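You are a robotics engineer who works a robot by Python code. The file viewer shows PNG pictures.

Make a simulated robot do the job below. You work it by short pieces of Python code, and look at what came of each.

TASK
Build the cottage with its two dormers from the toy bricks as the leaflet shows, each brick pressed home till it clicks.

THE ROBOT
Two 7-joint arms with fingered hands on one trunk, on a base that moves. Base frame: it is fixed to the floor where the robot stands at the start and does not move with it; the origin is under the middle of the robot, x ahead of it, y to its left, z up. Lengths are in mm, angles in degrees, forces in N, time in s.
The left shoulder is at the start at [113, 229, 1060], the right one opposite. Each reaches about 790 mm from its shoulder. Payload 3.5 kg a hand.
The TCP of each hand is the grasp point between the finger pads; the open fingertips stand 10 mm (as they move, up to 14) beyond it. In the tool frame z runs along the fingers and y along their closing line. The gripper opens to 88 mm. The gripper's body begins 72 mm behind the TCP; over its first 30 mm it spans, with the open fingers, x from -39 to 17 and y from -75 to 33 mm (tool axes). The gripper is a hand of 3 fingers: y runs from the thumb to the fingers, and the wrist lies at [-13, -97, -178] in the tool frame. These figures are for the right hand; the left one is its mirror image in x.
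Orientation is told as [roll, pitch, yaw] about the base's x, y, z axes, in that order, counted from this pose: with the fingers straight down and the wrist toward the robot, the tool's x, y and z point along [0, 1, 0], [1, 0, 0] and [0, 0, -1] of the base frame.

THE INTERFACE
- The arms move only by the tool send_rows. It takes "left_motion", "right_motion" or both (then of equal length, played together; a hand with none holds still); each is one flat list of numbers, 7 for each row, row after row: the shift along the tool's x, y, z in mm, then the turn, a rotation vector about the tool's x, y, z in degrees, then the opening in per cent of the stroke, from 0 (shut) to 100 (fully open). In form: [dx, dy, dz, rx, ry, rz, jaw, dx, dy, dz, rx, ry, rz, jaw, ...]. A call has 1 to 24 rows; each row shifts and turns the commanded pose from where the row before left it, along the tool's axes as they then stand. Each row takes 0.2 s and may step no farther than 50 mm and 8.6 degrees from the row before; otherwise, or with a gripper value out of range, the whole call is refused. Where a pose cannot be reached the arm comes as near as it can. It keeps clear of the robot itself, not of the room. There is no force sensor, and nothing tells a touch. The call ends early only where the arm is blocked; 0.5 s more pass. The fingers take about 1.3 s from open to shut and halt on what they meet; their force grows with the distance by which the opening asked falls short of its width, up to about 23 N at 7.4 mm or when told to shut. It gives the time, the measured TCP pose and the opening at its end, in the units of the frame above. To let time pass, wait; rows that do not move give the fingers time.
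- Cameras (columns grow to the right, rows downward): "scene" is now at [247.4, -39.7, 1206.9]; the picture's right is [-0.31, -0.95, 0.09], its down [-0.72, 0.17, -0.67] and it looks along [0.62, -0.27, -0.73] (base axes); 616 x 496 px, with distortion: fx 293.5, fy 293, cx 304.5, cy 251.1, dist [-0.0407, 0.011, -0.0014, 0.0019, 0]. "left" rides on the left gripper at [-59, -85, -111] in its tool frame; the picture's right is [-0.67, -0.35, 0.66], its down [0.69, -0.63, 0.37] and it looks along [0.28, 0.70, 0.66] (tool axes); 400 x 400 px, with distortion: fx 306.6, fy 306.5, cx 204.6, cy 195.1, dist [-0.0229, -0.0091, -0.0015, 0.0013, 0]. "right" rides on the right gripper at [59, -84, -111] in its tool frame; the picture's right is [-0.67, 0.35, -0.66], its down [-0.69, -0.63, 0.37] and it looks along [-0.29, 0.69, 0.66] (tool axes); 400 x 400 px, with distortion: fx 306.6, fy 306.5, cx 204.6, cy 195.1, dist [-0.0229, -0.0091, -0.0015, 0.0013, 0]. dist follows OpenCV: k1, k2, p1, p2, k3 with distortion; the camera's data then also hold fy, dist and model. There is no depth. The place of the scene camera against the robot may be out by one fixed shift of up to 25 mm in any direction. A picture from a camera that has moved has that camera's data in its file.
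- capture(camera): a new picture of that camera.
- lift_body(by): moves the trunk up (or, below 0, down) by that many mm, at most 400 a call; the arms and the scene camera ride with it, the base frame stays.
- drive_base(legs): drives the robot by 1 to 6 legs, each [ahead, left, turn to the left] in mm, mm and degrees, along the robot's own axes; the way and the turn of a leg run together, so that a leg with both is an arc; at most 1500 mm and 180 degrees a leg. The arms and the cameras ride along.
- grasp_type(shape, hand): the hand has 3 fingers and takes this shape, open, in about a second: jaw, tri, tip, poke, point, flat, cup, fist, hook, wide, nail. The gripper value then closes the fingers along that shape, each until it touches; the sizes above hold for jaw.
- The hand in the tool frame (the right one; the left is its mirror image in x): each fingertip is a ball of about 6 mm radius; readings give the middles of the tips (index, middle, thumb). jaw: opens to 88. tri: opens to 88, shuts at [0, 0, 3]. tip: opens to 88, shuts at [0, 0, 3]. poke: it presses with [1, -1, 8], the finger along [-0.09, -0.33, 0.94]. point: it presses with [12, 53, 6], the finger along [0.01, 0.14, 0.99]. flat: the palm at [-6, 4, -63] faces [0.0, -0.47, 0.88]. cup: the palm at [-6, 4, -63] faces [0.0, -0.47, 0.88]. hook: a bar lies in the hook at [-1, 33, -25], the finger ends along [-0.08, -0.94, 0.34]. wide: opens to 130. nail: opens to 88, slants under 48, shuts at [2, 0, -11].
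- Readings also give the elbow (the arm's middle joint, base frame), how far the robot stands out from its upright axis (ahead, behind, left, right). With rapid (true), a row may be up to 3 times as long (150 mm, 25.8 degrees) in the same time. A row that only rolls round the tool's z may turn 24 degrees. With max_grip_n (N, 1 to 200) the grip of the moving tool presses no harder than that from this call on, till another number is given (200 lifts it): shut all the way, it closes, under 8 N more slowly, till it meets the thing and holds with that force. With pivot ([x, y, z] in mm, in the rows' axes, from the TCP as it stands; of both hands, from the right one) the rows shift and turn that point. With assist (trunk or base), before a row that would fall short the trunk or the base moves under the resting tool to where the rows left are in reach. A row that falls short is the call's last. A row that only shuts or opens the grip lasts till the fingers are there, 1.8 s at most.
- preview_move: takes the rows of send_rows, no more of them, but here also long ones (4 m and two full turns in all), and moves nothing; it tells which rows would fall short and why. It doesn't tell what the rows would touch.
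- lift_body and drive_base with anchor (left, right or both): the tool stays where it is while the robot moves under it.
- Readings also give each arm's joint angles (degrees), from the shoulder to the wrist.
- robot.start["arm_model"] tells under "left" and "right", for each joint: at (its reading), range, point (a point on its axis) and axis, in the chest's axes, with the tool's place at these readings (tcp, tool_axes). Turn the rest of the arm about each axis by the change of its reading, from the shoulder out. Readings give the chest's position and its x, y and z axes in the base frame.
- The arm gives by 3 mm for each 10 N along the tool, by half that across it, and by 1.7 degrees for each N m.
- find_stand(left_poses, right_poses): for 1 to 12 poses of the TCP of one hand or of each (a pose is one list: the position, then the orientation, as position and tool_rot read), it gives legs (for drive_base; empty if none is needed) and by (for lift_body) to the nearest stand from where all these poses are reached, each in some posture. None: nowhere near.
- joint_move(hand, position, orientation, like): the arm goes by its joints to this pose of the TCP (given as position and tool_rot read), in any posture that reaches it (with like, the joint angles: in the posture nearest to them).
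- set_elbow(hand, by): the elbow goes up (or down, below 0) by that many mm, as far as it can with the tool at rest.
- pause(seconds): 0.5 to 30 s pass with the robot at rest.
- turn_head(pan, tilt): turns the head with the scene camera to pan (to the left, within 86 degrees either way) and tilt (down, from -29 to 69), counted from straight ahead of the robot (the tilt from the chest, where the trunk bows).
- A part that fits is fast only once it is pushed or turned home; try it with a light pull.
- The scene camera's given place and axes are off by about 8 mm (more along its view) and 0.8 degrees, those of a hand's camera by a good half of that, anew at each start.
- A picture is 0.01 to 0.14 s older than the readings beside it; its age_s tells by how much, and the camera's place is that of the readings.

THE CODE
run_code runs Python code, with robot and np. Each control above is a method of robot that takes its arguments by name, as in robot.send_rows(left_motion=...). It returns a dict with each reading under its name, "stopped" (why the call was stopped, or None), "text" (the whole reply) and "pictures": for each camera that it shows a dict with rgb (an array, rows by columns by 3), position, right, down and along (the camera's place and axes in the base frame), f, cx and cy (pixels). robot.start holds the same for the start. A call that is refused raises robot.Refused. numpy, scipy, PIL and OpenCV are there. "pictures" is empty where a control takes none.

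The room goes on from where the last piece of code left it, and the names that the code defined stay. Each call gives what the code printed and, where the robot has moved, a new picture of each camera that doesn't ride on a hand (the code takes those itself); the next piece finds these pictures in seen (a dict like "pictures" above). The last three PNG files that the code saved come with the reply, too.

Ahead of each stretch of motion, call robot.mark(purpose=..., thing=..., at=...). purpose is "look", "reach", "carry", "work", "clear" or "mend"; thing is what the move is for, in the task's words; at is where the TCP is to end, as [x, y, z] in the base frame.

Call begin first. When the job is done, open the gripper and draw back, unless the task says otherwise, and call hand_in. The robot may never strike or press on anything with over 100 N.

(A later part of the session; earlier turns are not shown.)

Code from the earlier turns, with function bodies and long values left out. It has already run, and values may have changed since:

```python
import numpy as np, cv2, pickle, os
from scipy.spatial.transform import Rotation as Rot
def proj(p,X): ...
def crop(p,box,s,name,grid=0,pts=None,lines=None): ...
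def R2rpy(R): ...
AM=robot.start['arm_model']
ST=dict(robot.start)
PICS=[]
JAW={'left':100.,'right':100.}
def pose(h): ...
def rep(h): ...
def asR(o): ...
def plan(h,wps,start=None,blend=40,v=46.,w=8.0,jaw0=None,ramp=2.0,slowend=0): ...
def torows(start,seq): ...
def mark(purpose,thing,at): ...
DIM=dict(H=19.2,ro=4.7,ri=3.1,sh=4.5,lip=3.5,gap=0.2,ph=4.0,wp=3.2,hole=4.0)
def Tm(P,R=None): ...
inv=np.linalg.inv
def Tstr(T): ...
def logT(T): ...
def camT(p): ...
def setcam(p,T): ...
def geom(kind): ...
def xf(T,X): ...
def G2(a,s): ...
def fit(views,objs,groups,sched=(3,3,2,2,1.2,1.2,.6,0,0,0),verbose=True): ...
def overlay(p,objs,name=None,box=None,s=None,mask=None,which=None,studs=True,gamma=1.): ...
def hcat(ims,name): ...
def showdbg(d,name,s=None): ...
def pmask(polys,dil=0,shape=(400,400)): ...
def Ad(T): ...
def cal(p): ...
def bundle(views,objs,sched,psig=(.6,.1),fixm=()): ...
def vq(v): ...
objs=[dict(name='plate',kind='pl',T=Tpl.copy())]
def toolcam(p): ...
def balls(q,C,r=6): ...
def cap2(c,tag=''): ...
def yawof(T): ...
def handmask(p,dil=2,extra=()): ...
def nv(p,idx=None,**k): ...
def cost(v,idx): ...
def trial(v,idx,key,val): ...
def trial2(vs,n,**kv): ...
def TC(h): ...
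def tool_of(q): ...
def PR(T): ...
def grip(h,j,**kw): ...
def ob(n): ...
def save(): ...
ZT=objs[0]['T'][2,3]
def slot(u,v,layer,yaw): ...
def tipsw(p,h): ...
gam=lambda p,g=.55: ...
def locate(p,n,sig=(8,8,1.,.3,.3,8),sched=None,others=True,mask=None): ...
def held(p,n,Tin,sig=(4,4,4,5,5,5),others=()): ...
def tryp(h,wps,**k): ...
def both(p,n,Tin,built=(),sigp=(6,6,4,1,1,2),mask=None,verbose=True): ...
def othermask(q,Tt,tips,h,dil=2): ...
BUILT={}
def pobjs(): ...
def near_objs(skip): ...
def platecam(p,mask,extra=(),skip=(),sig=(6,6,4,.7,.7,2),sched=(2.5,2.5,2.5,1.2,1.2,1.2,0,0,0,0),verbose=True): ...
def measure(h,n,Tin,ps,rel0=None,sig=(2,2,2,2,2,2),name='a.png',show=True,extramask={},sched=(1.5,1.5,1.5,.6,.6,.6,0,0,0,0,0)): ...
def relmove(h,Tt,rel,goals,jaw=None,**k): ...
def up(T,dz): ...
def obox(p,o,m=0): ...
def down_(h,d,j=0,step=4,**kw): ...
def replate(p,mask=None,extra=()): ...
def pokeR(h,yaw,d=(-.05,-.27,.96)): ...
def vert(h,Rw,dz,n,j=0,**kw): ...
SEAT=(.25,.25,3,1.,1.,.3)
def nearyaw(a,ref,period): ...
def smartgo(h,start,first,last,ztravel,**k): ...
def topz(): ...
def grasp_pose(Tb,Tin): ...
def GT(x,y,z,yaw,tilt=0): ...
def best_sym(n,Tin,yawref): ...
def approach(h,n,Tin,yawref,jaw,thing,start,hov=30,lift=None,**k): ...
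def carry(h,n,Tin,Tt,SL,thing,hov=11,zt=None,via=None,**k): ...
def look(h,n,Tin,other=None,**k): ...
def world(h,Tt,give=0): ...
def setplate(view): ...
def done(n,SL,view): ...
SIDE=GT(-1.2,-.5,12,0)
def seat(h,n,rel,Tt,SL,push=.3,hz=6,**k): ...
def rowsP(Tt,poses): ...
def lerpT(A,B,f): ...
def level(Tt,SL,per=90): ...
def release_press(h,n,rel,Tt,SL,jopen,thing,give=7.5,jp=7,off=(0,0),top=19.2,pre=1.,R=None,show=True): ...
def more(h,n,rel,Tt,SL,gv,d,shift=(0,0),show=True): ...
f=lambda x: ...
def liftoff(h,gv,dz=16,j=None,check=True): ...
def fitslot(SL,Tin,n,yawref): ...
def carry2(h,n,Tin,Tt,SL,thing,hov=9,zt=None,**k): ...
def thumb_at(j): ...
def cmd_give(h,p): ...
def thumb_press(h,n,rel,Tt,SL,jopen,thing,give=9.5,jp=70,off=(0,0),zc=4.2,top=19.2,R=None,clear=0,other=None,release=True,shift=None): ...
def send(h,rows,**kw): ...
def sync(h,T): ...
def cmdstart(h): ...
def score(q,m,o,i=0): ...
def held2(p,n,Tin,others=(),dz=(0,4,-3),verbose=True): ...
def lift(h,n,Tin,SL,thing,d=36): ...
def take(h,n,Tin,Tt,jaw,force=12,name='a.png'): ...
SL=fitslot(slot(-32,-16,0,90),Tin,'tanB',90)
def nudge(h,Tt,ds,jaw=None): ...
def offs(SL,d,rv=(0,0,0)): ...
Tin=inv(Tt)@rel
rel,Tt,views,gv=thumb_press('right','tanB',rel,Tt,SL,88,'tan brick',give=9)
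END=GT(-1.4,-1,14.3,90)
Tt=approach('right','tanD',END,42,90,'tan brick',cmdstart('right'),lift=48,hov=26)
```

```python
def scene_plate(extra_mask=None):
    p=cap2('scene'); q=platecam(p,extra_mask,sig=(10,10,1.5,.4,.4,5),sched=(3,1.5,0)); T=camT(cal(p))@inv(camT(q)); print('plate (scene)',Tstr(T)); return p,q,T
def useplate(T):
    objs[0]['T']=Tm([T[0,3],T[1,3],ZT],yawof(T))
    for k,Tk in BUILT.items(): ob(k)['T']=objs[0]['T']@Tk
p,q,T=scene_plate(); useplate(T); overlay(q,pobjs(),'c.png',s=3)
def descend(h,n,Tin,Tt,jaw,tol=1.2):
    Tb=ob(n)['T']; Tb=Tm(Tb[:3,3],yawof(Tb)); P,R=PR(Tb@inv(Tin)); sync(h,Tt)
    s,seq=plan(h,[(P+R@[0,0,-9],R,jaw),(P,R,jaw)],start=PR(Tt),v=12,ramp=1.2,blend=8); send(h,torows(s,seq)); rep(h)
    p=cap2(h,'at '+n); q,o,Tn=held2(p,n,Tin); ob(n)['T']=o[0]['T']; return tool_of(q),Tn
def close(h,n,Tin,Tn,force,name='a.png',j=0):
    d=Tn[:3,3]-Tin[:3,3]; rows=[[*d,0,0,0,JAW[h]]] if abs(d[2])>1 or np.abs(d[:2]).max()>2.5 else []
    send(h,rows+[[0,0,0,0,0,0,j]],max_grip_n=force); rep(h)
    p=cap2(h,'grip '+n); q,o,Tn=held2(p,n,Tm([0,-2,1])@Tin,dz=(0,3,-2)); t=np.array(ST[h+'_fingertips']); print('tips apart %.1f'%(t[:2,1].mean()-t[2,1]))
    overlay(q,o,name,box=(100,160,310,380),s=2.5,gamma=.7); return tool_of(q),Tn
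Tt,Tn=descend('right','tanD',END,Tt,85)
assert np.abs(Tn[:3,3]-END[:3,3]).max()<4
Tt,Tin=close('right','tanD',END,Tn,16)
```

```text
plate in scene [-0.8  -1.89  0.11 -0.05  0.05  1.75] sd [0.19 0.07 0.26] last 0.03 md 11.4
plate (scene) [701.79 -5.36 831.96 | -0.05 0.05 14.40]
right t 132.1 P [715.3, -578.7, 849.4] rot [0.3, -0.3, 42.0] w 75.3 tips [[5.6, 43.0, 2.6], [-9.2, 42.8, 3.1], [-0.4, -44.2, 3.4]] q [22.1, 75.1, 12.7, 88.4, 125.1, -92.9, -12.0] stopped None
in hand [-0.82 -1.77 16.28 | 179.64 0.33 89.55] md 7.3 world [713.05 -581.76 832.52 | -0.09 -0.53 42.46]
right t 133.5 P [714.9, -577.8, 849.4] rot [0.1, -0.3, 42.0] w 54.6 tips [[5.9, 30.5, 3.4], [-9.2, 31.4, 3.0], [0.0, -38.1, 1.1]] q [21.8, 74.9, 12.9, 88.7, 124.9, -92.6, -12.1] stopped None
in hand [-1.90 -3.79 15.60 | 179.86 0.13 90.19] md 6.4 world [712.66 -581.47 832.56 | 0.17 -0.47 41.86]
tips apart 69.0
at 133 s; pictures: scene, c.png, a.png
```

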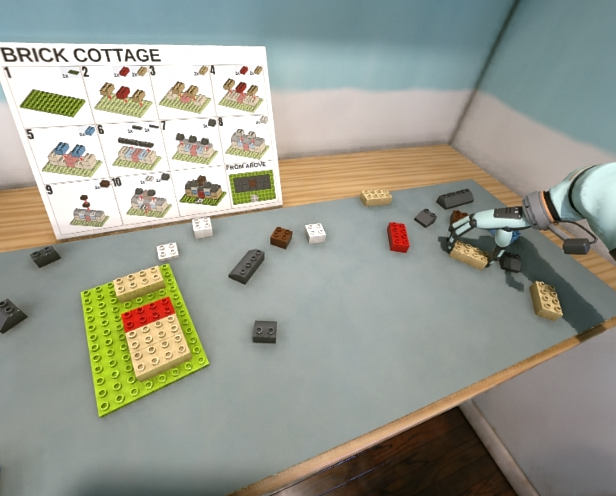

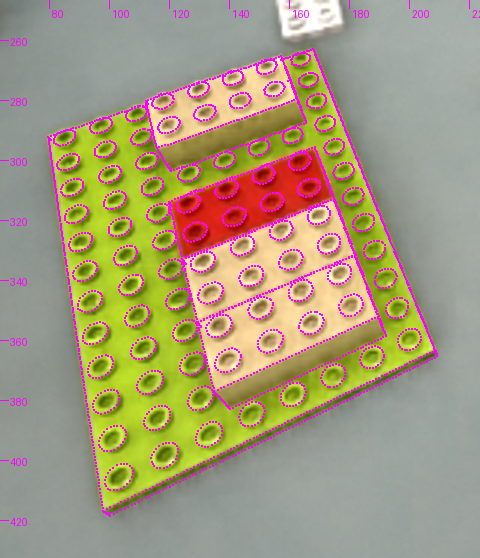

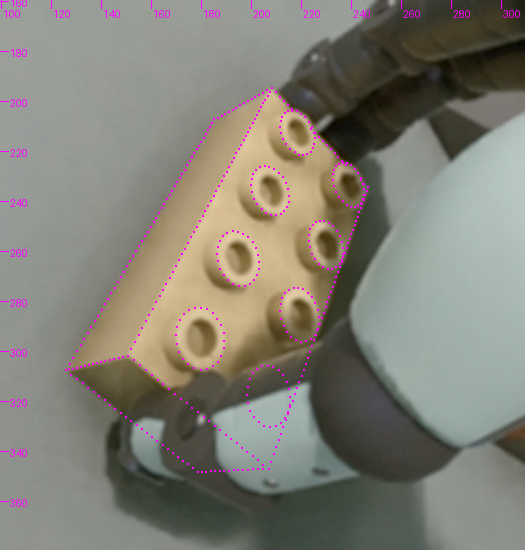

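```python
def lift(h,n,Tin,SL,thing,d=38):
    mark('carry',thing,(objs[0]['T']@SL@inv(Tin))[:3,3]); R=pose(h)[1]
    send(h,[list(R.T@np.array([0,0,x*d/38]))+[0,0,0,JAW[h]] for x in (2.5,4.5,9,13,9)]); rep(h)
    p=cap2(h,'lift'); q,o,Tn=held2(p,n,Tin,dz=(0,3,-2)); overlay(q,o,'b.png',s=2.5,gamma=.7); sync(h,tool_of(q))
    t=np.array(ST[h+'_fingertips']); print('tips apart %.1f'%(t[:2,1].mean()-t[2,1]))
    dT=logT(inv(Tin)@Tn); assert np.abs(dT[:3]).max()<6 and np.abs(dT[3:]).max()<9, dT
    return tool_of(q),Tn
SL=fitslot(slot(32,-16,0,90),Tin,'tanD',90)
Tt,Tin=lift('right','tanD',Tin,SL,'tan brick')
carry2('right','tanD',Tin,Tt,offs(SL,(.5,0,0),(0,-3,0)),'tan brick',hov=19.2+6)
rel,Tt,views=look('right','tanD',Tin,sig=(3,3,3,3,3,4),other=['left'])
```

```text
right t 134.9 P [714.0, -579.0, 884.1] rot [0.3, -0.3, 42.0] w 49.2 tips [[5.2, 28.0, 3.0], [-8.7, 29.4, 3.9], [0.2, -34.2, 2.5]] q [24.0, 78.6, 13.6, 88.2, 129.1, -96.0, -8.7] stopped None
in hand [-1.56 -4.06 22.42 | -179.75 -4.51 92.89] md 5.7 world [712.03 -583.07 863.29 | 0.54 4.37 39.21]
tips apart 62.9
Traceback (most recent call last):
  File "code100", line 10, in <module>
    Tt,Tin=lift('right','tanD',Tin,SL,'tan brick')
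           ~~~~^^^^^^^^^^^^^^^^^^^^^^^^^^^^^^^^^^^
  File "code100", line 7, in lift
    dT=logT(inv(Tin)@Tn); assert np.abs(dT[:3]).max()<6 and np.abs(dT[3:]).max()<9, dT
                                 ^^^^^^^^^^^^^^^^^^^^^^^^^^^^^^^^^^^^^^^^^^^^^^^^^
AssertionError: [-0.29  0.36 -6.82  0.5   4.63 -2.71]
at 135 s; pictures: scene, b.png
```

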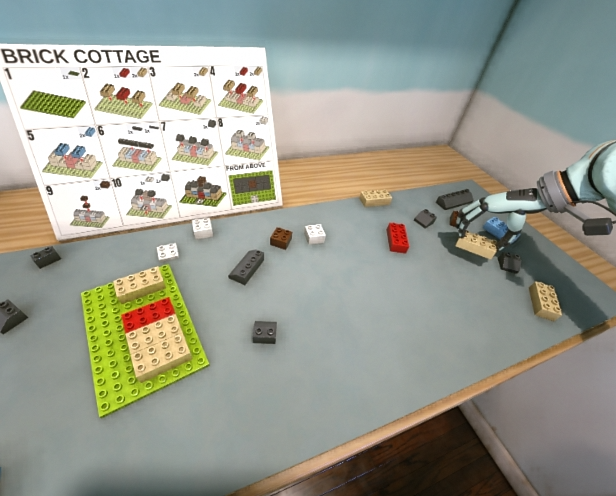

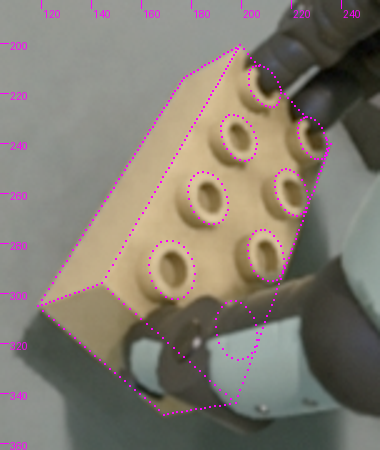

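```python
p=cap2('right','lift'); q,o,Tin=held2(p,'tanD',GT(-1.5,-4,22,yawof(Tin)) @ Tm([0,0,0],Rot.from_euler('y',4,degrees=True).as_matrix())); Tt=tool_of(q); sync('right',Tt)
assert abs(Tin[2,3]-22.4)<1.2
carry2('right','tanD',Tin,Tt,offs(SL,(.5,0,0),(0,-3,0)),'tan brick',hov=19.2+7,v=42)
rel,Tt,views=look('right','tanD',Tin,sig=(3,3,3,3,3,4),other=['left'])
```

```text
in hand [-1.56 -4.06 22.43 | -179.74 -4.53 92.89] md 5.6 world [712.03 -583.07 863.28 | 0.55 4.39 39.21]
goal [733.75 -11.4  860.79] [ -3.49  -4.35 107.55]
17 rows; err [ 2.75  1.6  -3.09]
right t 139.3 P [736.5, -9.8, 883.9] rot [-3.7, -4.2, 107.4] w 48.8 tips [[5.2, 28.0, 3.0], [-8.7, 29.4, 3.9], [0.2, -34.2, 2.5]] q [85.1, 18.2, -37.1, 75.7, 116.6, -100.7, -13.5] stopped None
plate in right [-1.49 -3.05  1.1   0.01  0.07 -0.04] sd [0.02 0.04 0.05] last 0.03 md 8.6
plate in left [ 1.78 -0.35  0.49 -0.11  0.01 -0.06] sd [0.06 0.19 0.12] last 0.02 md 11.1
tanD [34.76 -14.07 28.41 | -2.42 0.55 89.74] moved [-0.55  0.37  0.31  0.87  0.26 -0.14] sd [0.14 0.11 0.1  0.29 0.21 0.17] last 0.02 md 7.2 n 878
in hand [-1.17 -4.57 22.07 | -178.88 -4.79 93.03]
tool [31.98 -11.20 50.62 | 175.95 3.75 -177.20]
at 139 s; pictures: scene, a.png
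```

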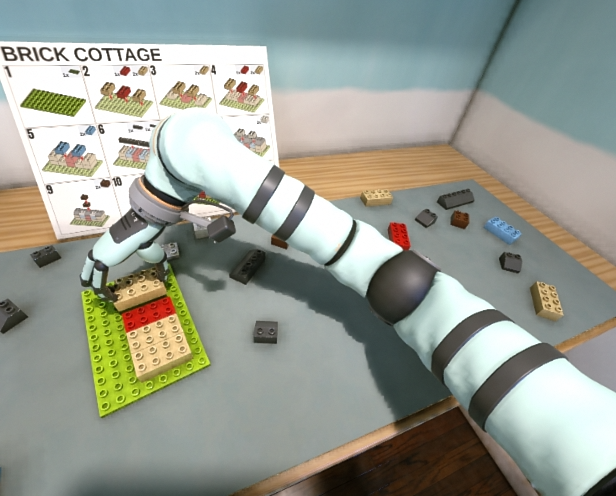

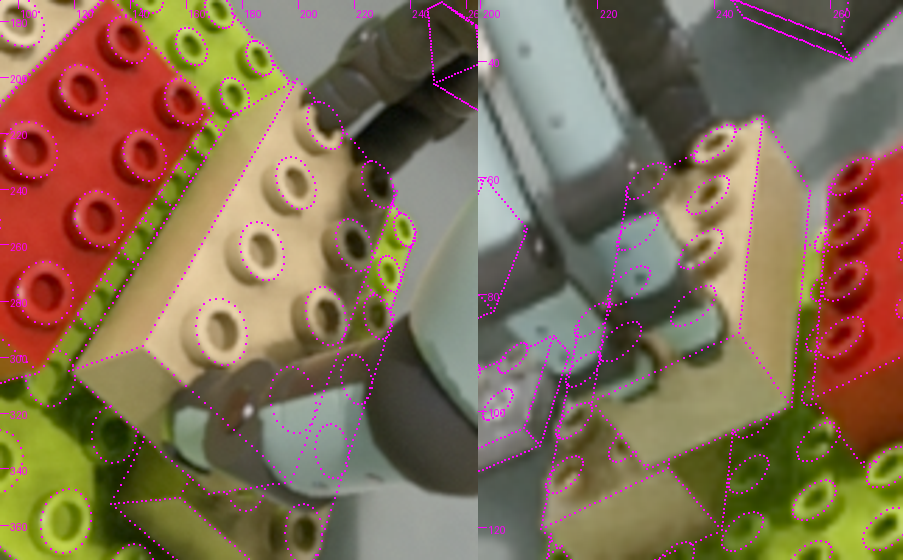

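```python
def leadin(h,n,rel,Tt,SL,s=-1,H=19.2,other=None,roll=5.,ax='u'):
    """lead with the bottom edge on side s of axis u, lean on that neighbour, enter 5 mm"""
    Tin=inv(Tt)@rel; e=np.array([1.,0,0]) if ax=='u' else np.array([0,1.,0]); a=np.cross([0,0,1.],e); Z=np.array([0,0,1.])
    G=[offs(SL,-s*.9*e+(H+2.2)*Z,s*roll*a),offs(SL,-s*.9*e+(H-.1)*Z,s*roll*a),offs(SL,s*.7*e+(H-.2)*Z,s*roll*a),offs(SL,s*.5*e+(H-2.5)*Z,s*roll*.5*a),offs(SL,s*.1*e+(H-5.5)*Z)]
    relmove(h,Tt,rel,G,v=2,w=2,blend=.3,ramp=1)
    rel,Tt,views=look(h,n,Tin,other=other,sig=(2,2,3,4,3,2)); A,B,_=geom(ob(n)['kind'])[3]
    print('bottom corners',xf(rel,[(A,B,0),(A,-B,0),(-A,B,0),(-A,-B,0)])); return rel,Tt,views
setplate(views[0])
rel,Tt,views=leadin('right','tanD',rel,Tt,SL)
```

```text
plate [701.13 -8.68 832.95 | 0.01 0.08 14.36]
right t 141.2 P [735.6, -11.8, 876.5] rot [-1.5, -4.7, 107.6] w 48.8 tips [[5.2, 28.0, 3.0], [-8.7, 29.4, 3.9], [0.2, -34.2, 2.5]] q [84.8, 18.0, -37.4, 73.9, 118.7, -101.5, -14.1] stopped None
plate in right [0.56 1.21 0.62 0.08 0.04 0.07] sd [0.02 0.04 0.05] last 0.02 md 7.5
plate in left [ 3.38  2.84  0.62 -0.11  0.01 -0.02] sd [0.06 0.19 0.13] last 0.02 md 10.6
tanD [32.38 -16.08 21.16 | -0.74 0.22 90.05] moved [ 0.01 -0.24  0.07 -0.59  0.07 -0.11] sd [0.16 0.14 0.11 0.34 0.24 0.18] last 0.02 md 6.6 n 665
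in hand [-1.41 -4.57 22.00 | -179.48 -4.87 93.14]
tool [30.23 -13.40 43.41 | 175.43 1.52 -176.81]
bottom corners [[ 16.5   15.75  20.83]
 [ 48.2   15.78  21.24]
 [ 16.56 -47.95  21.07]
 [ 48.26 -47.92  21.48]]
at 141 s; pictures: scene, a.png
```

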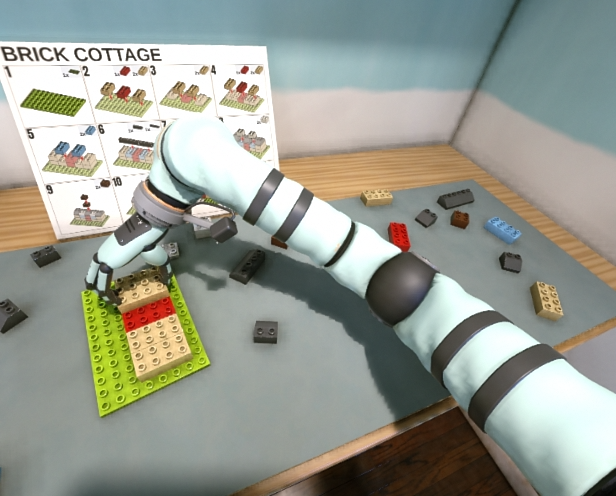

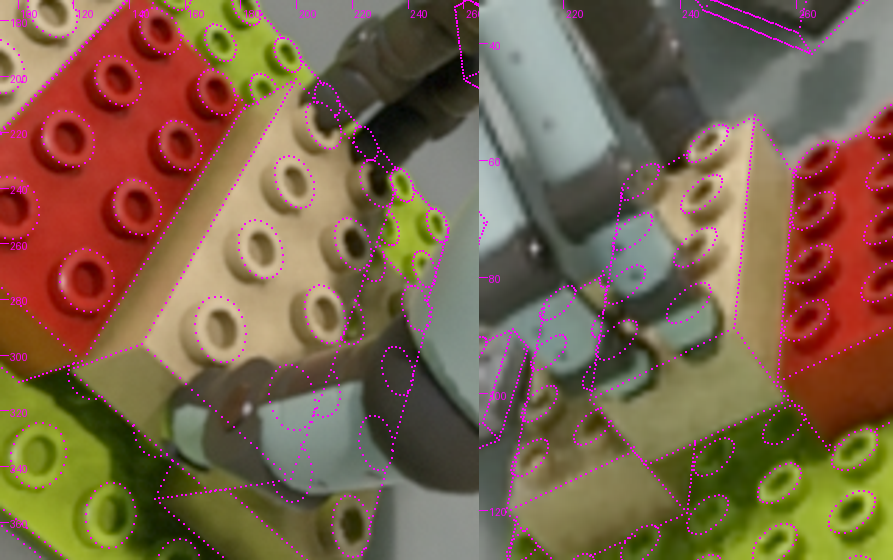

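```python
def slide(h,n,rel,Tt,SL,push=1.,other=None,tol=1.,**k):
    Tin=inv(Tt)@rel; z=rel[2,3]-SL[2,3]
    relmove(h,Tt,rel,[up(SL,max(z-4,push+2)),up(SL,push)],v=4,w=2,blend=1,ramp=1)
    rel,Tt,views=look(h,n,Tin,other=other,rel0=up(SL,3),sig=(1.5,1.5,5,3,2,1.5),**k); d=logT(inv(SL)@rel); print('off',d)
    assert np.abs(d[:2]).max()<tol and d[2]<4.2 and abs(d[5])<1.5, 'not in the studs'
    return rel,Tt,views
setplate(views[0]); rel,Tt,views=slide('right','tanD',rel,Tt,SL)
setplate(views[0]); sync('right',objs[0]['T']@Tt)
rel,Tt,views,gv=thumb_press('right','tanD',rel,Tt,SL,86,'tan brick',give=9.5,off=(-1.5*np.sign(SL[1,0]),0))
```

```text
plate [701.37 -7.36 832.47 | 0.08 0.04 14.42]
right t 142.6 P [733.9, -14.1, 864.8] rot [-0.3, -5.1, 107.5] w 28.4 tips [[3.9, 11.5, 0.9], [-9.2, 15.8, 0.6], [0.4, -13.9, 0.8]] q [83.9, 17.5, -37.6, 72.8, 118.7, -101.3, -15.0] stopped None
plate in right [-2.44  8.44 -3.05 -0.09 -0.55  2.49] sd [0.1  0.16 0.19] last 0.09 md 18.7
plate in left [ 8.49 25.25  0.94 -0.05 -0.01  2.79] sd [0.05 0.16 0.11] last 0.03 md 10.8
tanD [31.37 -15.48 6.71 | -0.91 -1.53 88.70] moved [ 0.49  0.66 -2.66 -0.92 -1.54 -1.31] sd [0.43 0.4  0.24 0.97 0.69 0.53] last 0.41 md 13.3 n 875
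in hand [0.25 7.06 29.13 | 178.67 -3.35 91.94]
tool [31.85 -24.99 35.13 | 175.11 -0.25 -179.35]
off [ 0.52  0.63  0.31 -0.92 -1.52 -1.31]
plate [696.83 0.15 828.79 | -0.11 -0.55 16.91]
right t 145.9 P [718.5, 30.5, 861.1] rot [-0.8, 1.5, 106.5] w 61.5 tips [[4.9, 36.5, 1.9], [-8.5, 37.1, 2.4], [0.4, -39.3, 2.1]] q [89.2, 11.3, -42.8, 68.3, 112.7, -99.6, -10.5] stopped None
plate in right [ 1.09 -0.9   0.65 -0.38 -0.66  0.2 ] sd [0.08 0.12 0.17] last 0.04 md 20.9
plate in left [10.69 23.    0.45 -0.1  -0.11  1.44] sd [0.05 0.18 0.13] last 0.03 md 10.3
tanD [32.19 -15.97 8.96 | 1.05 -1.00 89.97] moved [ 0.06 -0.18  1.77  1.05 -1.   -0.03] sd [0.2  0.21 0.35 0.6  0.5  0.26] last 0.76 md 26.2 n 682
in hand [-2.02 -39.12 16.69 | -178.69 2.21 89.52]
tool [30.45 23.51 24.81 | -178.80 0.28 179.49]
height above home 2.56, give 2.1 thumb [ 0.18  2.29 17.13]
at 146 s; pictures: scene, a.png
```

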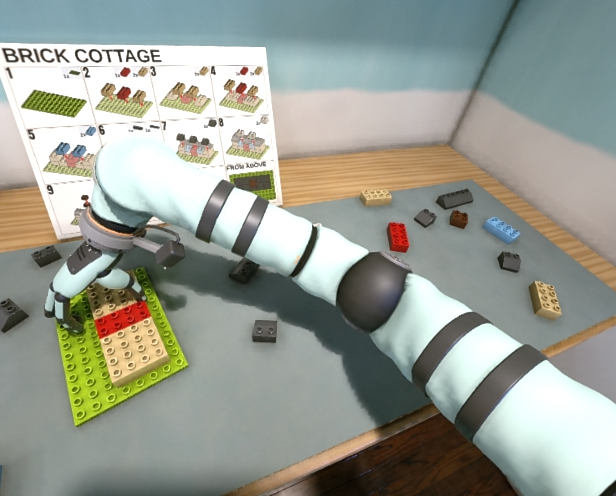

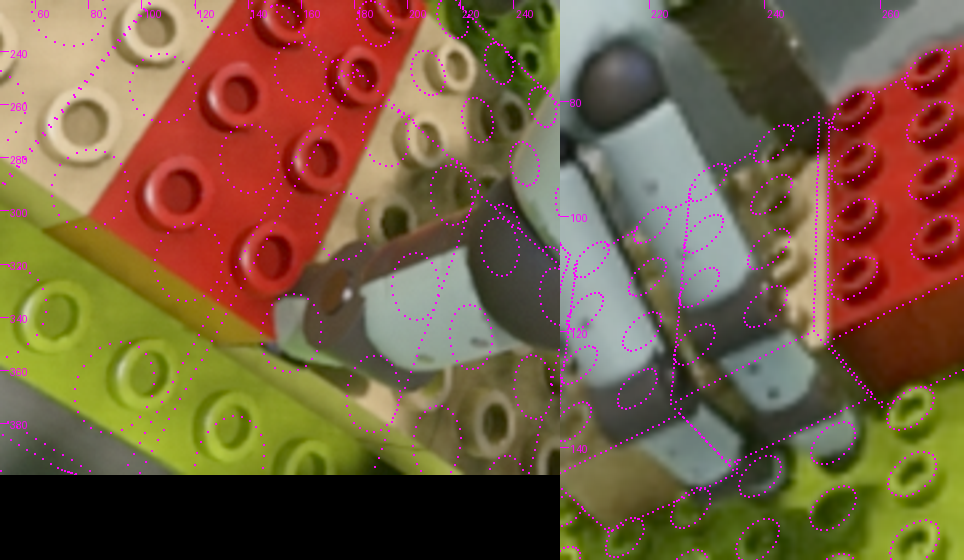

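```python
pr,pL=PICS[-2],PICS[-1]
T=camT(cal(pL))@inv(camT(views[1][0])); print(Tstr(T)); useplate(T@Tm([-2,-2.5,0]))
rel,Tt,views=measure('right','tanD',np.eye(4),[pr,pL],rel0=up(SL,1.5),sig=(1,1,3,3,3,1)); print(Tstr(Tt),'tips',xf(Tt,ST['right_fingertips'])); print('give',cmd_give('right',pr))
```

```text
[699.78 25.45 831.88 | -0.10 -0.11 18.35]
plate in right [ 2.39  1.01  0.53  0.11 -0.35  0.03] sd [0.02 0.03 0.04] last 0.03 md 7.5
plate in left [ 2.02  2.53  0.05 -0.08 -0.13  0.02] sd [0.05 0.18 0.13] last 0.03 md 10.3
tanD [31.89 -15.95 5.88 | 1.56 -0.02 90.82] moved [ 0.07  0.08 -2.    1.55 -0.    0.85] sd [0.19 0.3  0.21 0.67 0.43 0.39] last 0.04 md 13.0 n 180
in hand [-11.48 -15.57 19.70 | -177.93 1.74 87.39]
[20.72 0.55 24.99 | -178.30 0.59 178.22] tips [[ 16.99  37.11  21.96]
 [ 30.41  37.28  21.58]
 [ 19.11 -38.76  24.05]]
give [-2.2   1.34  7.75]
at 146 s; pictures: scene, a.png
```

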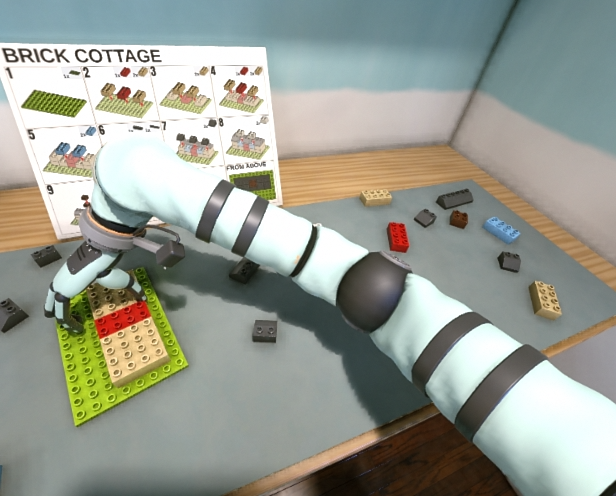

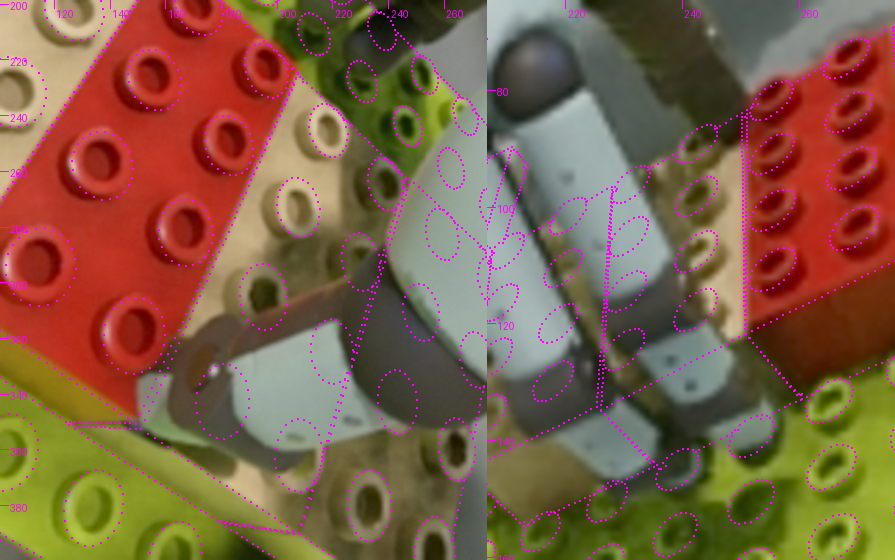

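```python
import inspect
ps=[cap2(c,'now') for c in ('right','left','scene')]
hcat([crop(ps[0],(0,0,400,400),2,None),crop(ps[1],(0,0,400,400),2,None)],'a.png')
crop(ps[2],(100,80,616,420),2.5,'b.png')
rep('right'); rep('left'); print(BUILT.keys()); print(Tstr(objs[0]['T'])); print(Tstr(SL)); print(SEAT, DIM)
print(Tstr(Tt), Tstr(rel), gv)
```

```text
right t 145.9 P [718.5, 30.5, 861.1] rot [-0.8, 1.5, 106.5] w 61.5 tips [[4.9, 36.5, 1.9], [-8.5, 37.1, 2.4], [0.4, -39.3, 2.1]] q [89.2, 11.3, -42.8, 68.3, 112.7, -99.6, -10.5] stopped None
left t 145.9 P [626.0, 213.2, 941.0] rot [-5.2, -5.1, -42.9] w 87.6 tips [[-4.9, 48.6, 1.9], [8.8, 49.8, 2.2], [0.0, -50.0, 1.0]] q [78.8, 123.7, -64.4, 127.6, 147.7, -47.5, -17.3] stopped None
dict_keys(['redA', 'tanE', 'tanA', 'tanB'])
[698.67 22.45 831.85 | 0.00 0.00 18.35]
[32.00 -16.00 6.40 | 0.00 0.00 90.00]
(0.25, 0.25, 3, 1.0, 1.0, 0.3) {'H': 19.2, 'ro': 4.7, 'ri': 3.1, 'sh': 4.0, 'lip': 6.4, 'gap': 0.3, 'ph': 6.4, 'wp': 6.4, 'hole': 3.4}
[20.72 0.55 24.99 | -178.30 0.59 178.22] [31.89 -15.95 5.88 | 1.56 -0.02 90.82] 2.10866856201951
at 146 s; pictures: a.png, b.png
```

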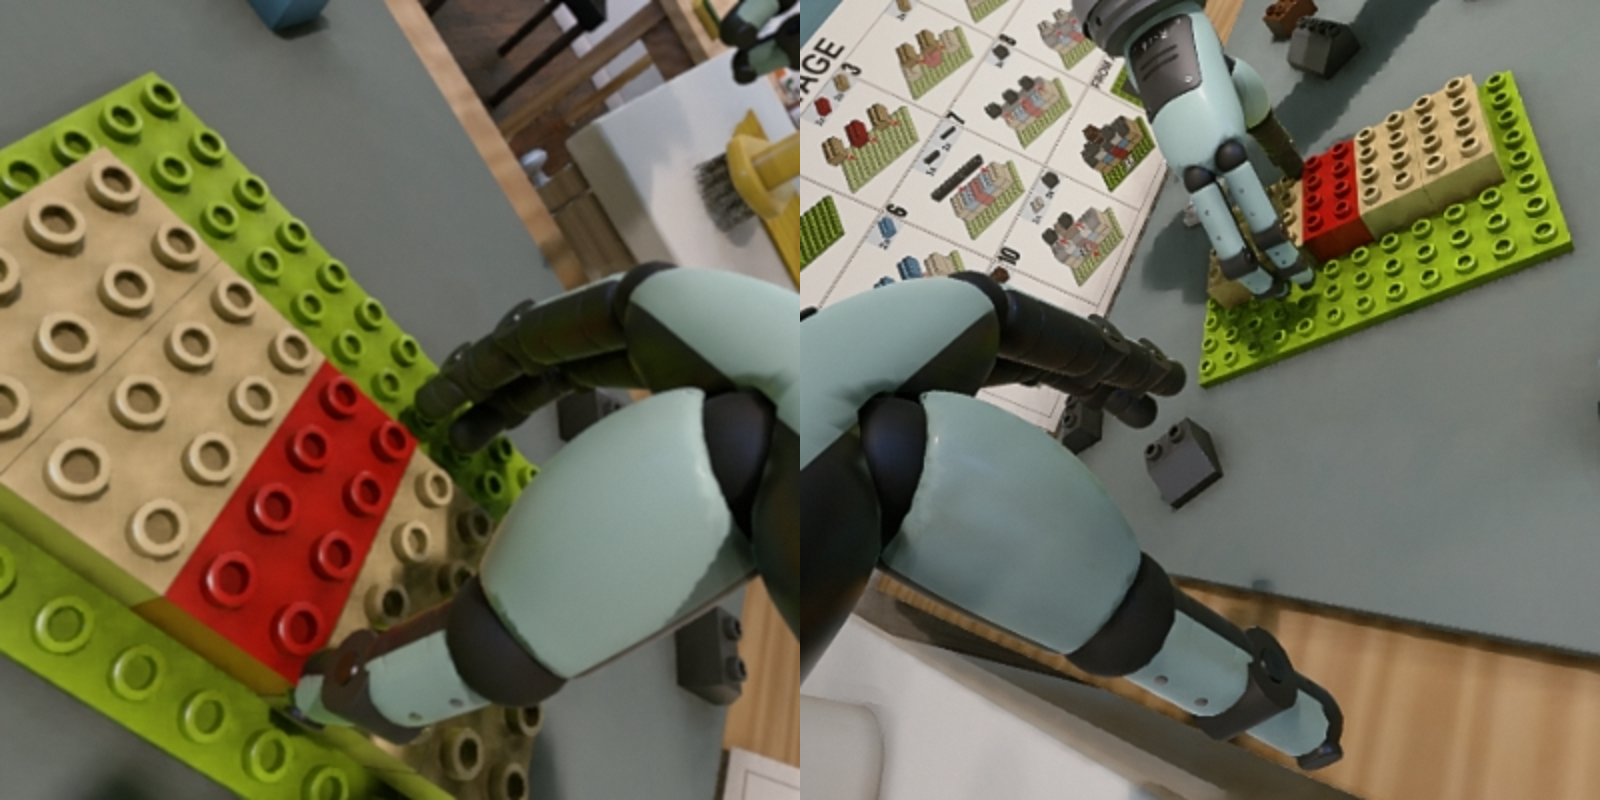

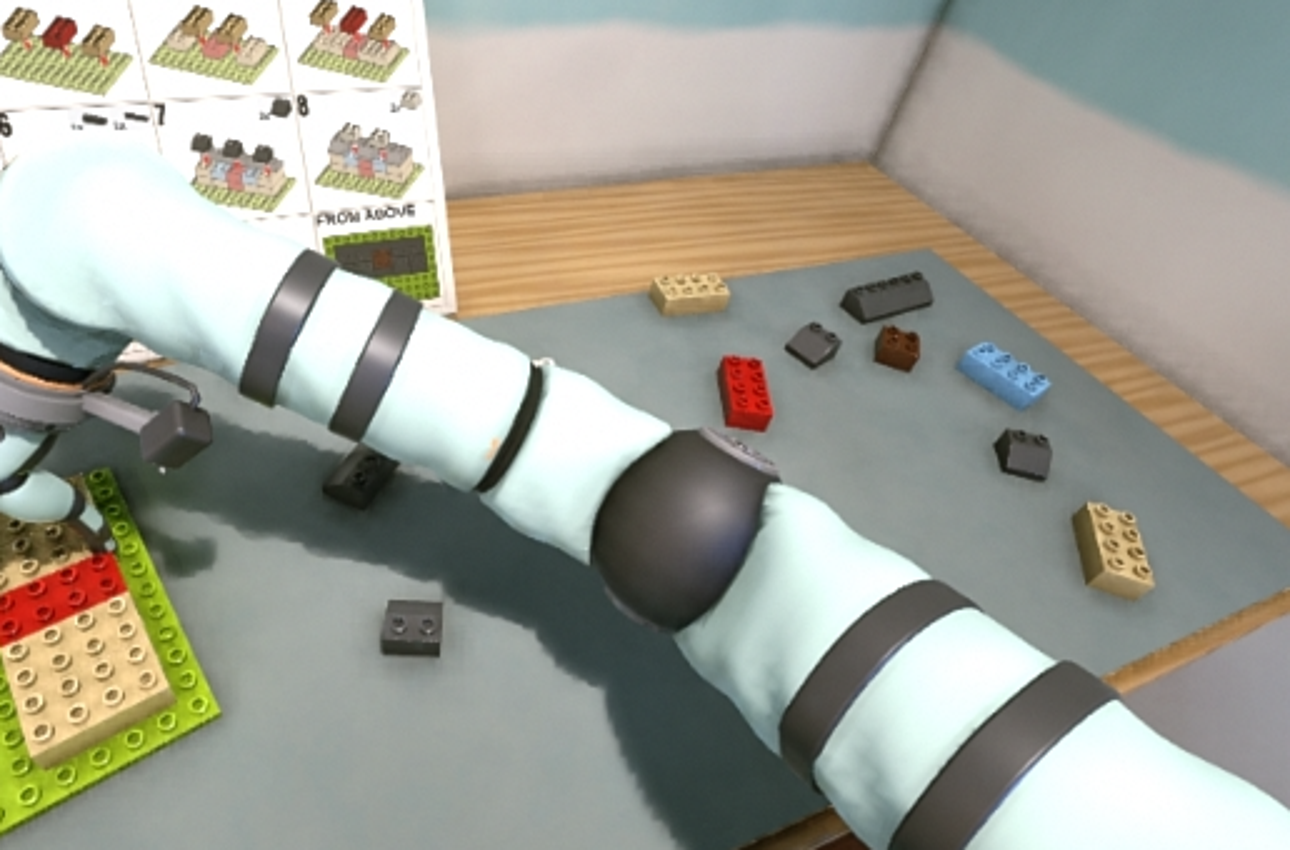

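```python
setplate(views[0])
rel,Tt,views=look('right','tanD',inv(Tt)@rel,rel0=up(SL,.5),sig=SEAT)
setplate(views[0]); setplate(views[1]); setplate(views[0])
print(xf(Tt,ST['right_fingertips']))
print(cmd_give('right',PICS[views[0][0]['id']]))
```

```text
plate [700.63 24.16 832.39 | 0.11 -0.35 18.38]
plate in right [-1.24 -0.09  0.67  0.17 -0.43 -0.12] sd [0.02 0.03 0.04] last 0.01 md 7.3
plate in left [-0.37  1.5   0.04 -0.11 -0.13 -0.02] sd [0.05 0.18 0.12] last 0.01 md 11.4
tanD [32.02 -16.10 5.95 | 0.90 0.04 90.20] moved [-0.1  -0.02 -0.95  0.9   0.05  0.2 ] sd [0.15 0.19 0.21 0.46 0.32 0.23] last 0.03 md 15.5 n 170
in hand [-11.23 -14.42 19.43 | -178.61 1.52 88.03]
tool [21.08 -0.82 24.88 | -178.46 0.54 178.23]
plate [699.48 23.68 832.52 | 0.17 -0.43 18.27]
plate [699.80 25.46 831.89 | -0.11 -0.13 18.37]
plate [699.48 23.68 832.52 | 0.17 -0.43 18.27]
[[ 17.34  35.75  21.95]
 [ 30.76  35.92  21.56]
 [ 19.48 -40.13  23.83]]
[-2.57 -0.39  7.83]
at 146 s; pictures: scene, a.png
```

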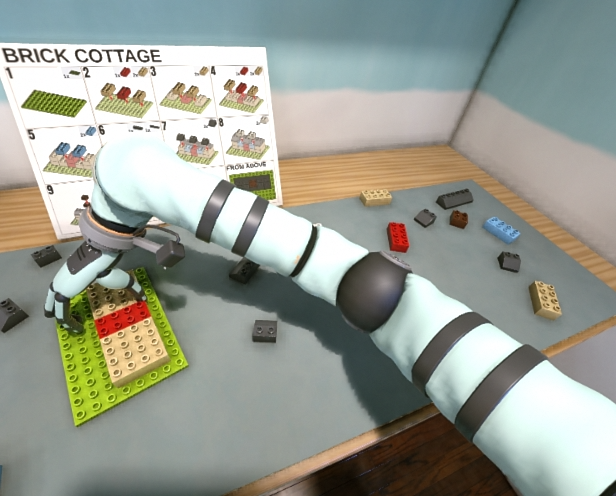

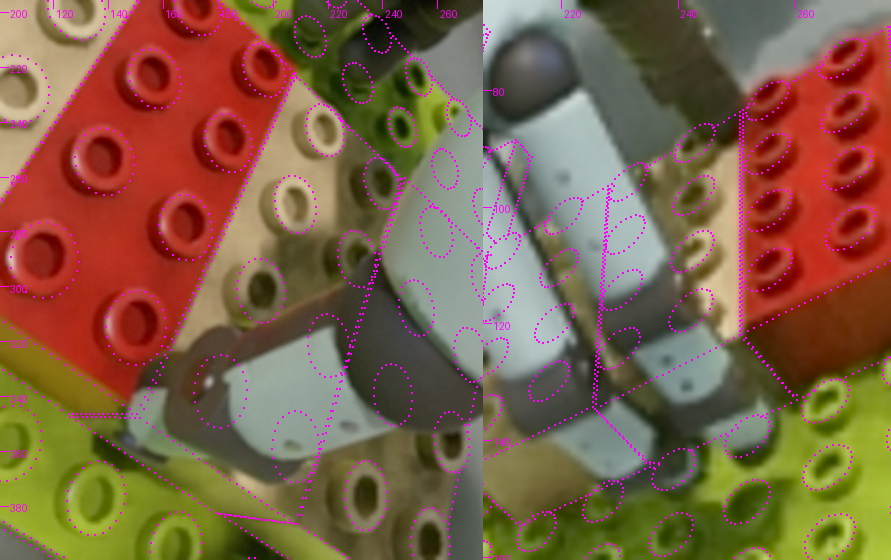

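```python
ims=[]
for q,m in views:
    X=xf(Tt,ST['right_fingertips']); uv=proj(q,X); print(uv)
    pts=np.vstack([balls(q,[c],6)[0] for c in X])
    c=uv[2]; r=70 if q['cam']=='right' else 45
    ims.append(crop(gam(q) if False else q,(c[0]-r,max(0,c[1]-r),c[0]+r,min(400,c[1]+r)),700/(2*r),None,grid=20,pts=pts))
hcat(ims,'a.png')
q=setcam(ps[2],inv(objs[0]['T'])@camT(cal(ps[2]))); X=xf(Tt,ST['right_fingertips']); pts=np.vstack([balls(q,[c],6)[0] for c in X])
crop(q,(40,230,200,380),6,'b.png',grid=20,pts=proj(q,X))
```

```text
[[217.33 199.88]
 [232.43 215.41]
 [163.69 331.85]]
[[251.45 138.34]
 [240.4  143.79]
 [249.09  90.18]]
at 146 s; pictures: a.png, b.png
```

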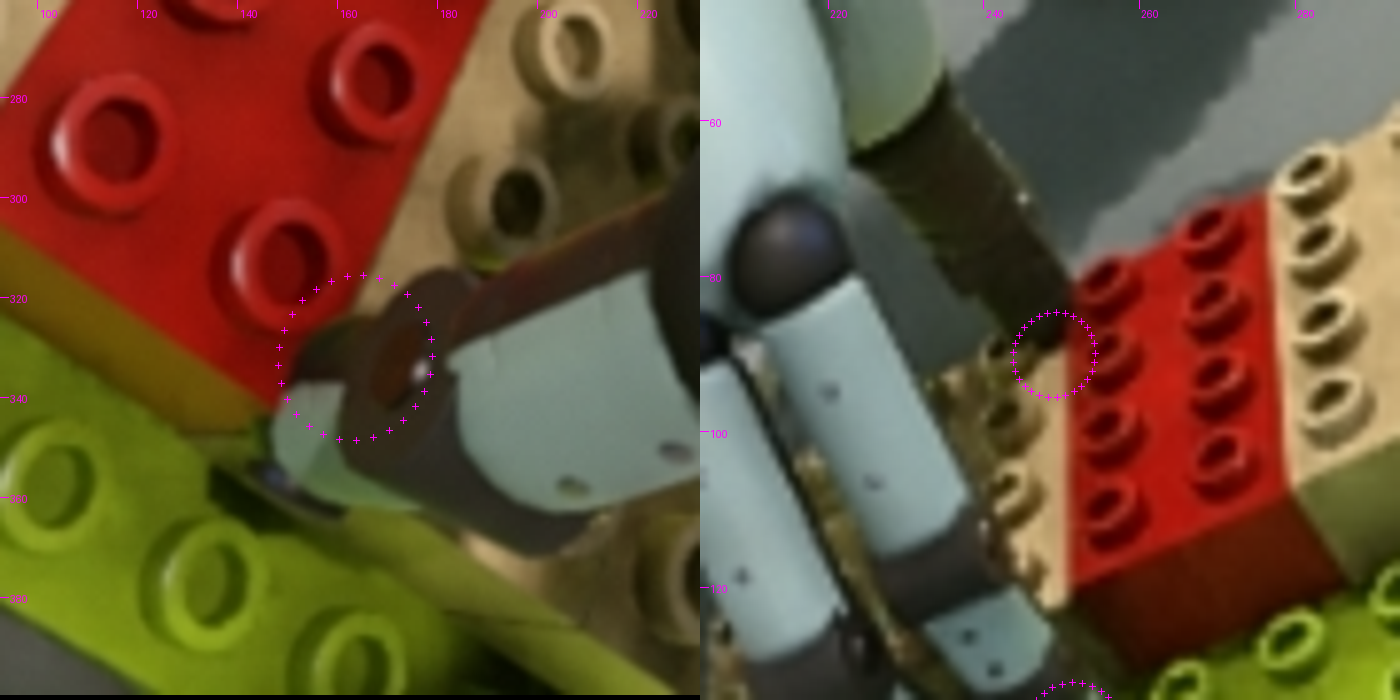

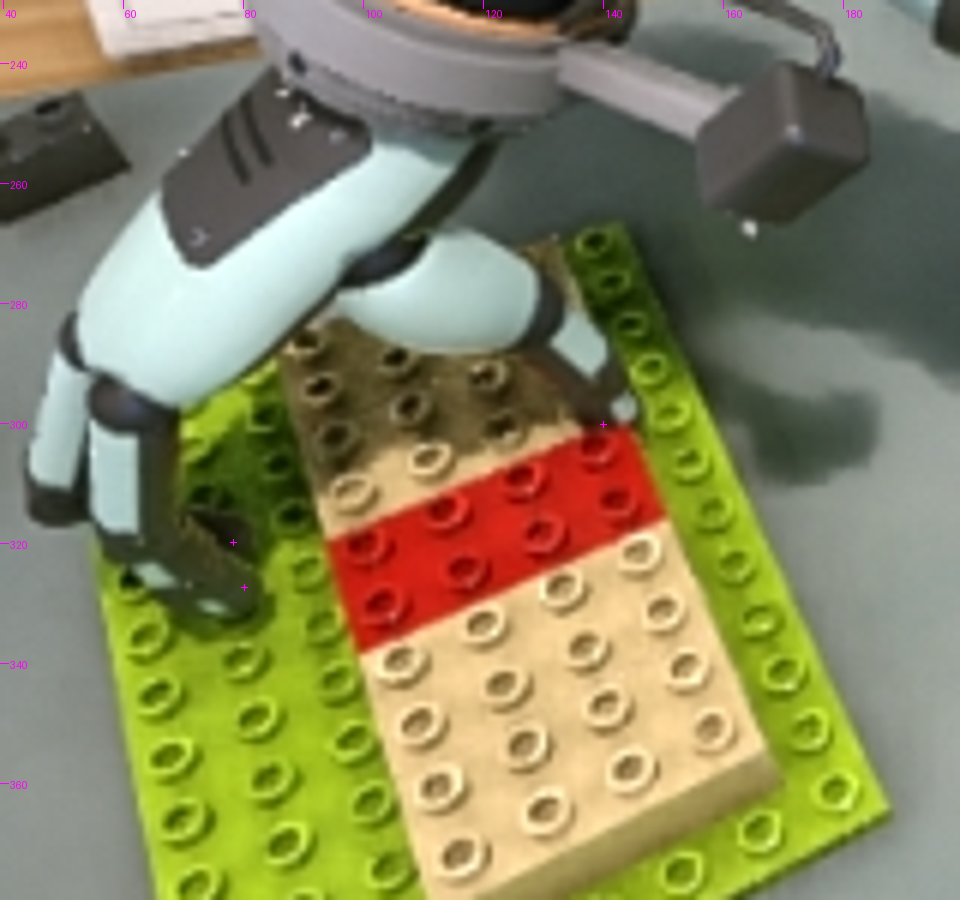

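```python
h='right'
P,R=pose(h); mark('work','tan brick of step 3',xf(objs[0]['T'],[32,21,32]))
Rw=(objs[0]['T']@Tt)[:3,:3]
send(h,[list(Rw.T@np.array(d,float))+[0,0,0,70] for d in ([-1,0,4.5],[-1.2,-.3,4.5],[0,0,8],[0,0,8])]); rep(h)
rel,Tt,views=look('right','tanD',inv(Tt)@rel,rel0=up(SL,.5),sig=SEAT)
setplate(views[0]); print(xf(Tt,ST['right_fingertips']))
```

```text
right t 147.7 P [719.8, 29.0, 876.2] rot [-0.7, -0.2, 106.6] w 63.1 tips [[4.9, 36.5, 1.9], [-8.5, 37.1, 2.4], [0.6, -37.5, 3.1]] q [89.8, 12.5, -41.7, 69.9, 114.9, -100.1, -9.4] stopped None
plate in right [ 0.34  2.47  0.81 -0.02 -0.32  0.9 ] sd [0.02 0.03 0.05] last 0.03 md 8.7
plate in left [ 1.6   6.39  0.14 -0.15 -0.06  1.02] sd [0.05 0.18 0.13] last 0.03 md 11.6
tanD [32.00 -16.04 6.24 | 1.28 0.04 90.02] moved [-0.04 -0.   -0.66  1.28  0.04  0.02] sd [0.13 0.16 0.16 0.36 0.26 0.19] last 0.01 md 15.2 n 505
in hand [-11.38 -10.69 35.85 | -178.32 -0.06 87.46]
tool [20.85 -4.87 42.01 | 179.96 0.40 177.48]
plate [699.02 26.15 832.66 | -0.02 -0.32 19.17]
[[ 17.57  31.81  40.1 ]
 [ 30.99  31.82  39.7 ]
 [ 18.62 -42.31  38.89]]
at 148 s; pictures: scene, a.png
```

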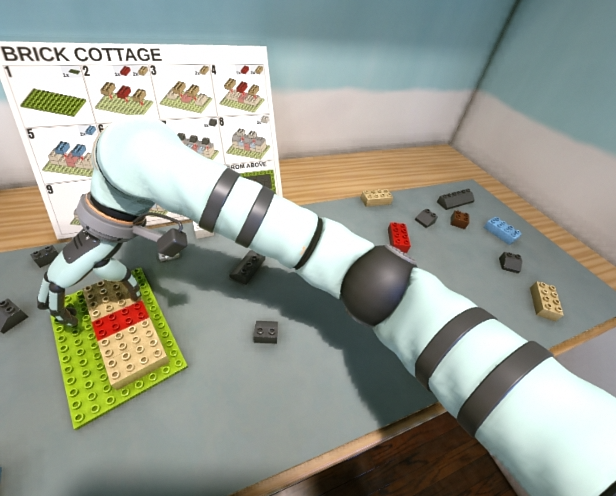

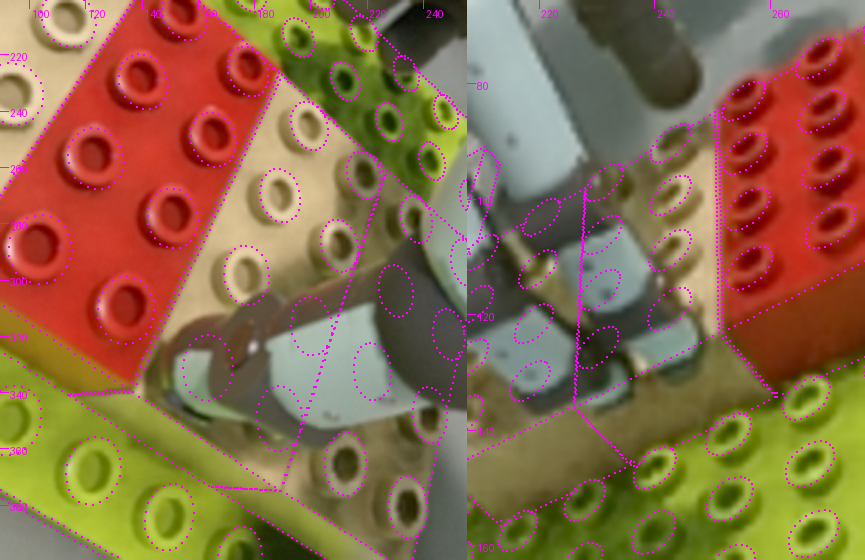

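```python
sync(h,objs[0]['T']@Tt)
rel,Tt,views,gv=thumb_press(h,'tanD',rel,Tt,SL,70,'tan brick of step 3',give=9.5,release=False,off=(0,0))
setplate(views[0])
```

```text
right t 149.5 P [721.6, 60.3, 863.4] rot [-0.5, 1.3, 109.1] w 60.6 tips [[4.9, 36.5, 1.9], [-8.5, 37.1, 2.4], [-0.7, -37.9, 1.8]] q [93.2, 5.9, -42.3, 58.6, 113.7, -99.7, -15.6] stopped None
plate in right [ 0.9   0.66  1.01 -0.04 -0.37 -0.14] sd [0.02 0.03 0.05] last 0.04 md 8.2
plate in left [ 0.72  3.19  0.28 -0.13 -0.18  0.05] sd [0.05 0.19 0.14] last 0.04 md 11.0
tanD [32.40 -16.02 6.14 | 0.49 -0.22 90.32] moved [-0.02 -0.4  -1.06  0.49 -0.22  0.33] sd [0.1  0.13 0.11 0.28 0.19 0.11] last 0.03 md 11.6 n 795
in hand [-0.62 -38.64 25.05 | -179.49 1.56 89.76]
tool [31.71 23.19 30.28 | -178.66 0.03 -179.92]
height above home -0.26, give 7.6 thumb [ 1.26 -0.46 22.97]
plate [699.66 27.07 832.86 | -0.04 -0.37 19.03]
at 149 s; pictures: scene, a.png
```

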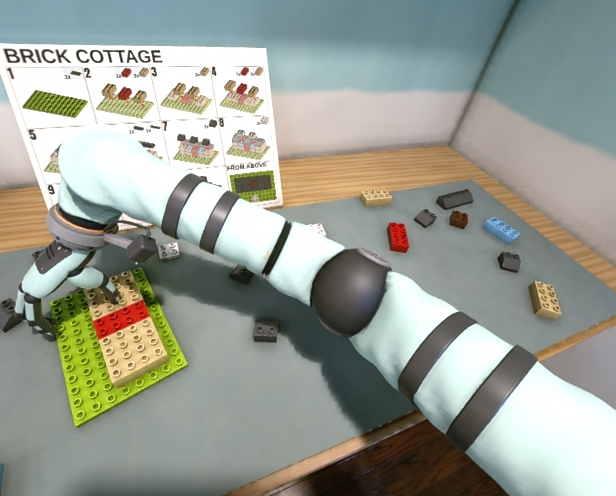

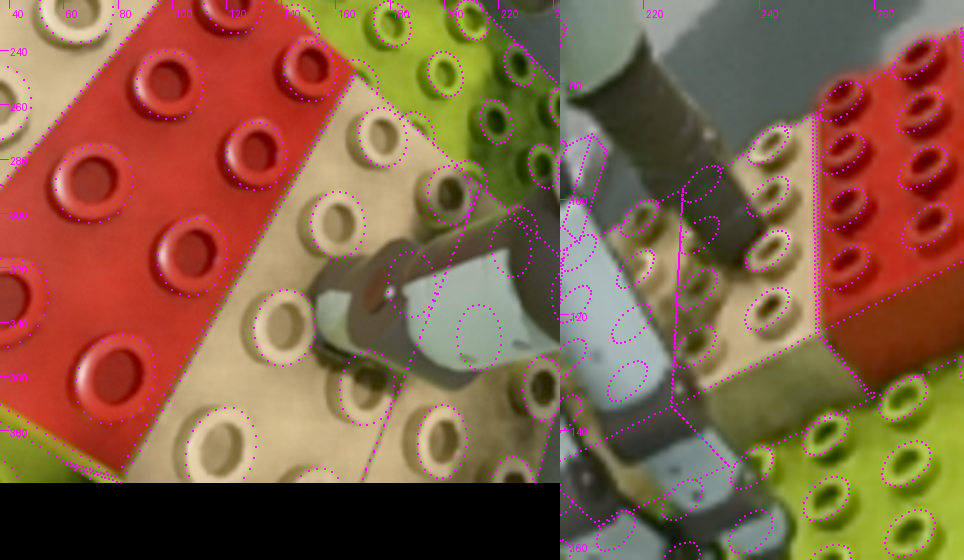

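```python
done('tanD',SL,views[0])
print(Tstr(SIDE),Tstr(END)); print(AM['right']['range'])
```

```text
plate [699.66 27.07 832.86 | -0.04 -0.37 19.03]
[-1.20 -0.50 12.00 | 180.00 0.00 0.00] [-1.40 -1.00 14.30 | 180.00 0.00 90.00]
[[-66.0, 170.0], [-23.0, 147.0], [-147.0, 147.0], [2.0, 144.0], [-164.0, 164.0], [-164.0, 164.0], [-172.0, 172.0]]
at 149 s; pictures: none, as the robot has not moved
```

```python
h='right'; n='tanC'
st=cmdstart(h); print(st[0],R2rpy(st[1]))
Tt=approach(h,n,SIDE,-2,50,'tan brick of step 4',st,hov=30,lift=62,blend=25)
p,q,T=scene_plate()
```

```text
aim minus tracked [-0.3   1.65  0.82]
[721.89  58.62 855.37] [  0.     0.   109.17]
grasp [ 913.54 -479.26  843.85] [ 0.    0.   -1.87]
18 rows; err [0.96 0.56 2.45]
right t 154.1 P [914.5, -478.7, 876.3] rot [0.3, -0.1, -1.6] w 44.0 tips [[5.5, 28.1, 4.0], [-9.1, 28.0, 2.5], [0.4, -28.7, 2.5]] q [72.2, 60.5, -30.9, 69.6, 82.9, -83.8, 43.2] stopped None
tanC [913.36 -481.11 831.63 | -0.10 -0.12 87.59] moved [-0.64 -0.39 -0.21 -0.1  -0.12 -0.54] sd [0.19 0.31 0.41 0.25 0.25 0.27] last 0.03 md 7.8 n 6422
in tool [-2.87 0.51 42.76 | -180.00 -0.23 0.79]
plate in scene [-0.06  1.9  -0.01 -0.11 -0.02  0.2 ] sd [0.18 0.06 0.23] last 0.03 md 11.2
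plate (scene) [698.98 28.84 831.84 | -0.11 -0.02 19.23]
at 154 s; pictures: scene, a.png
```

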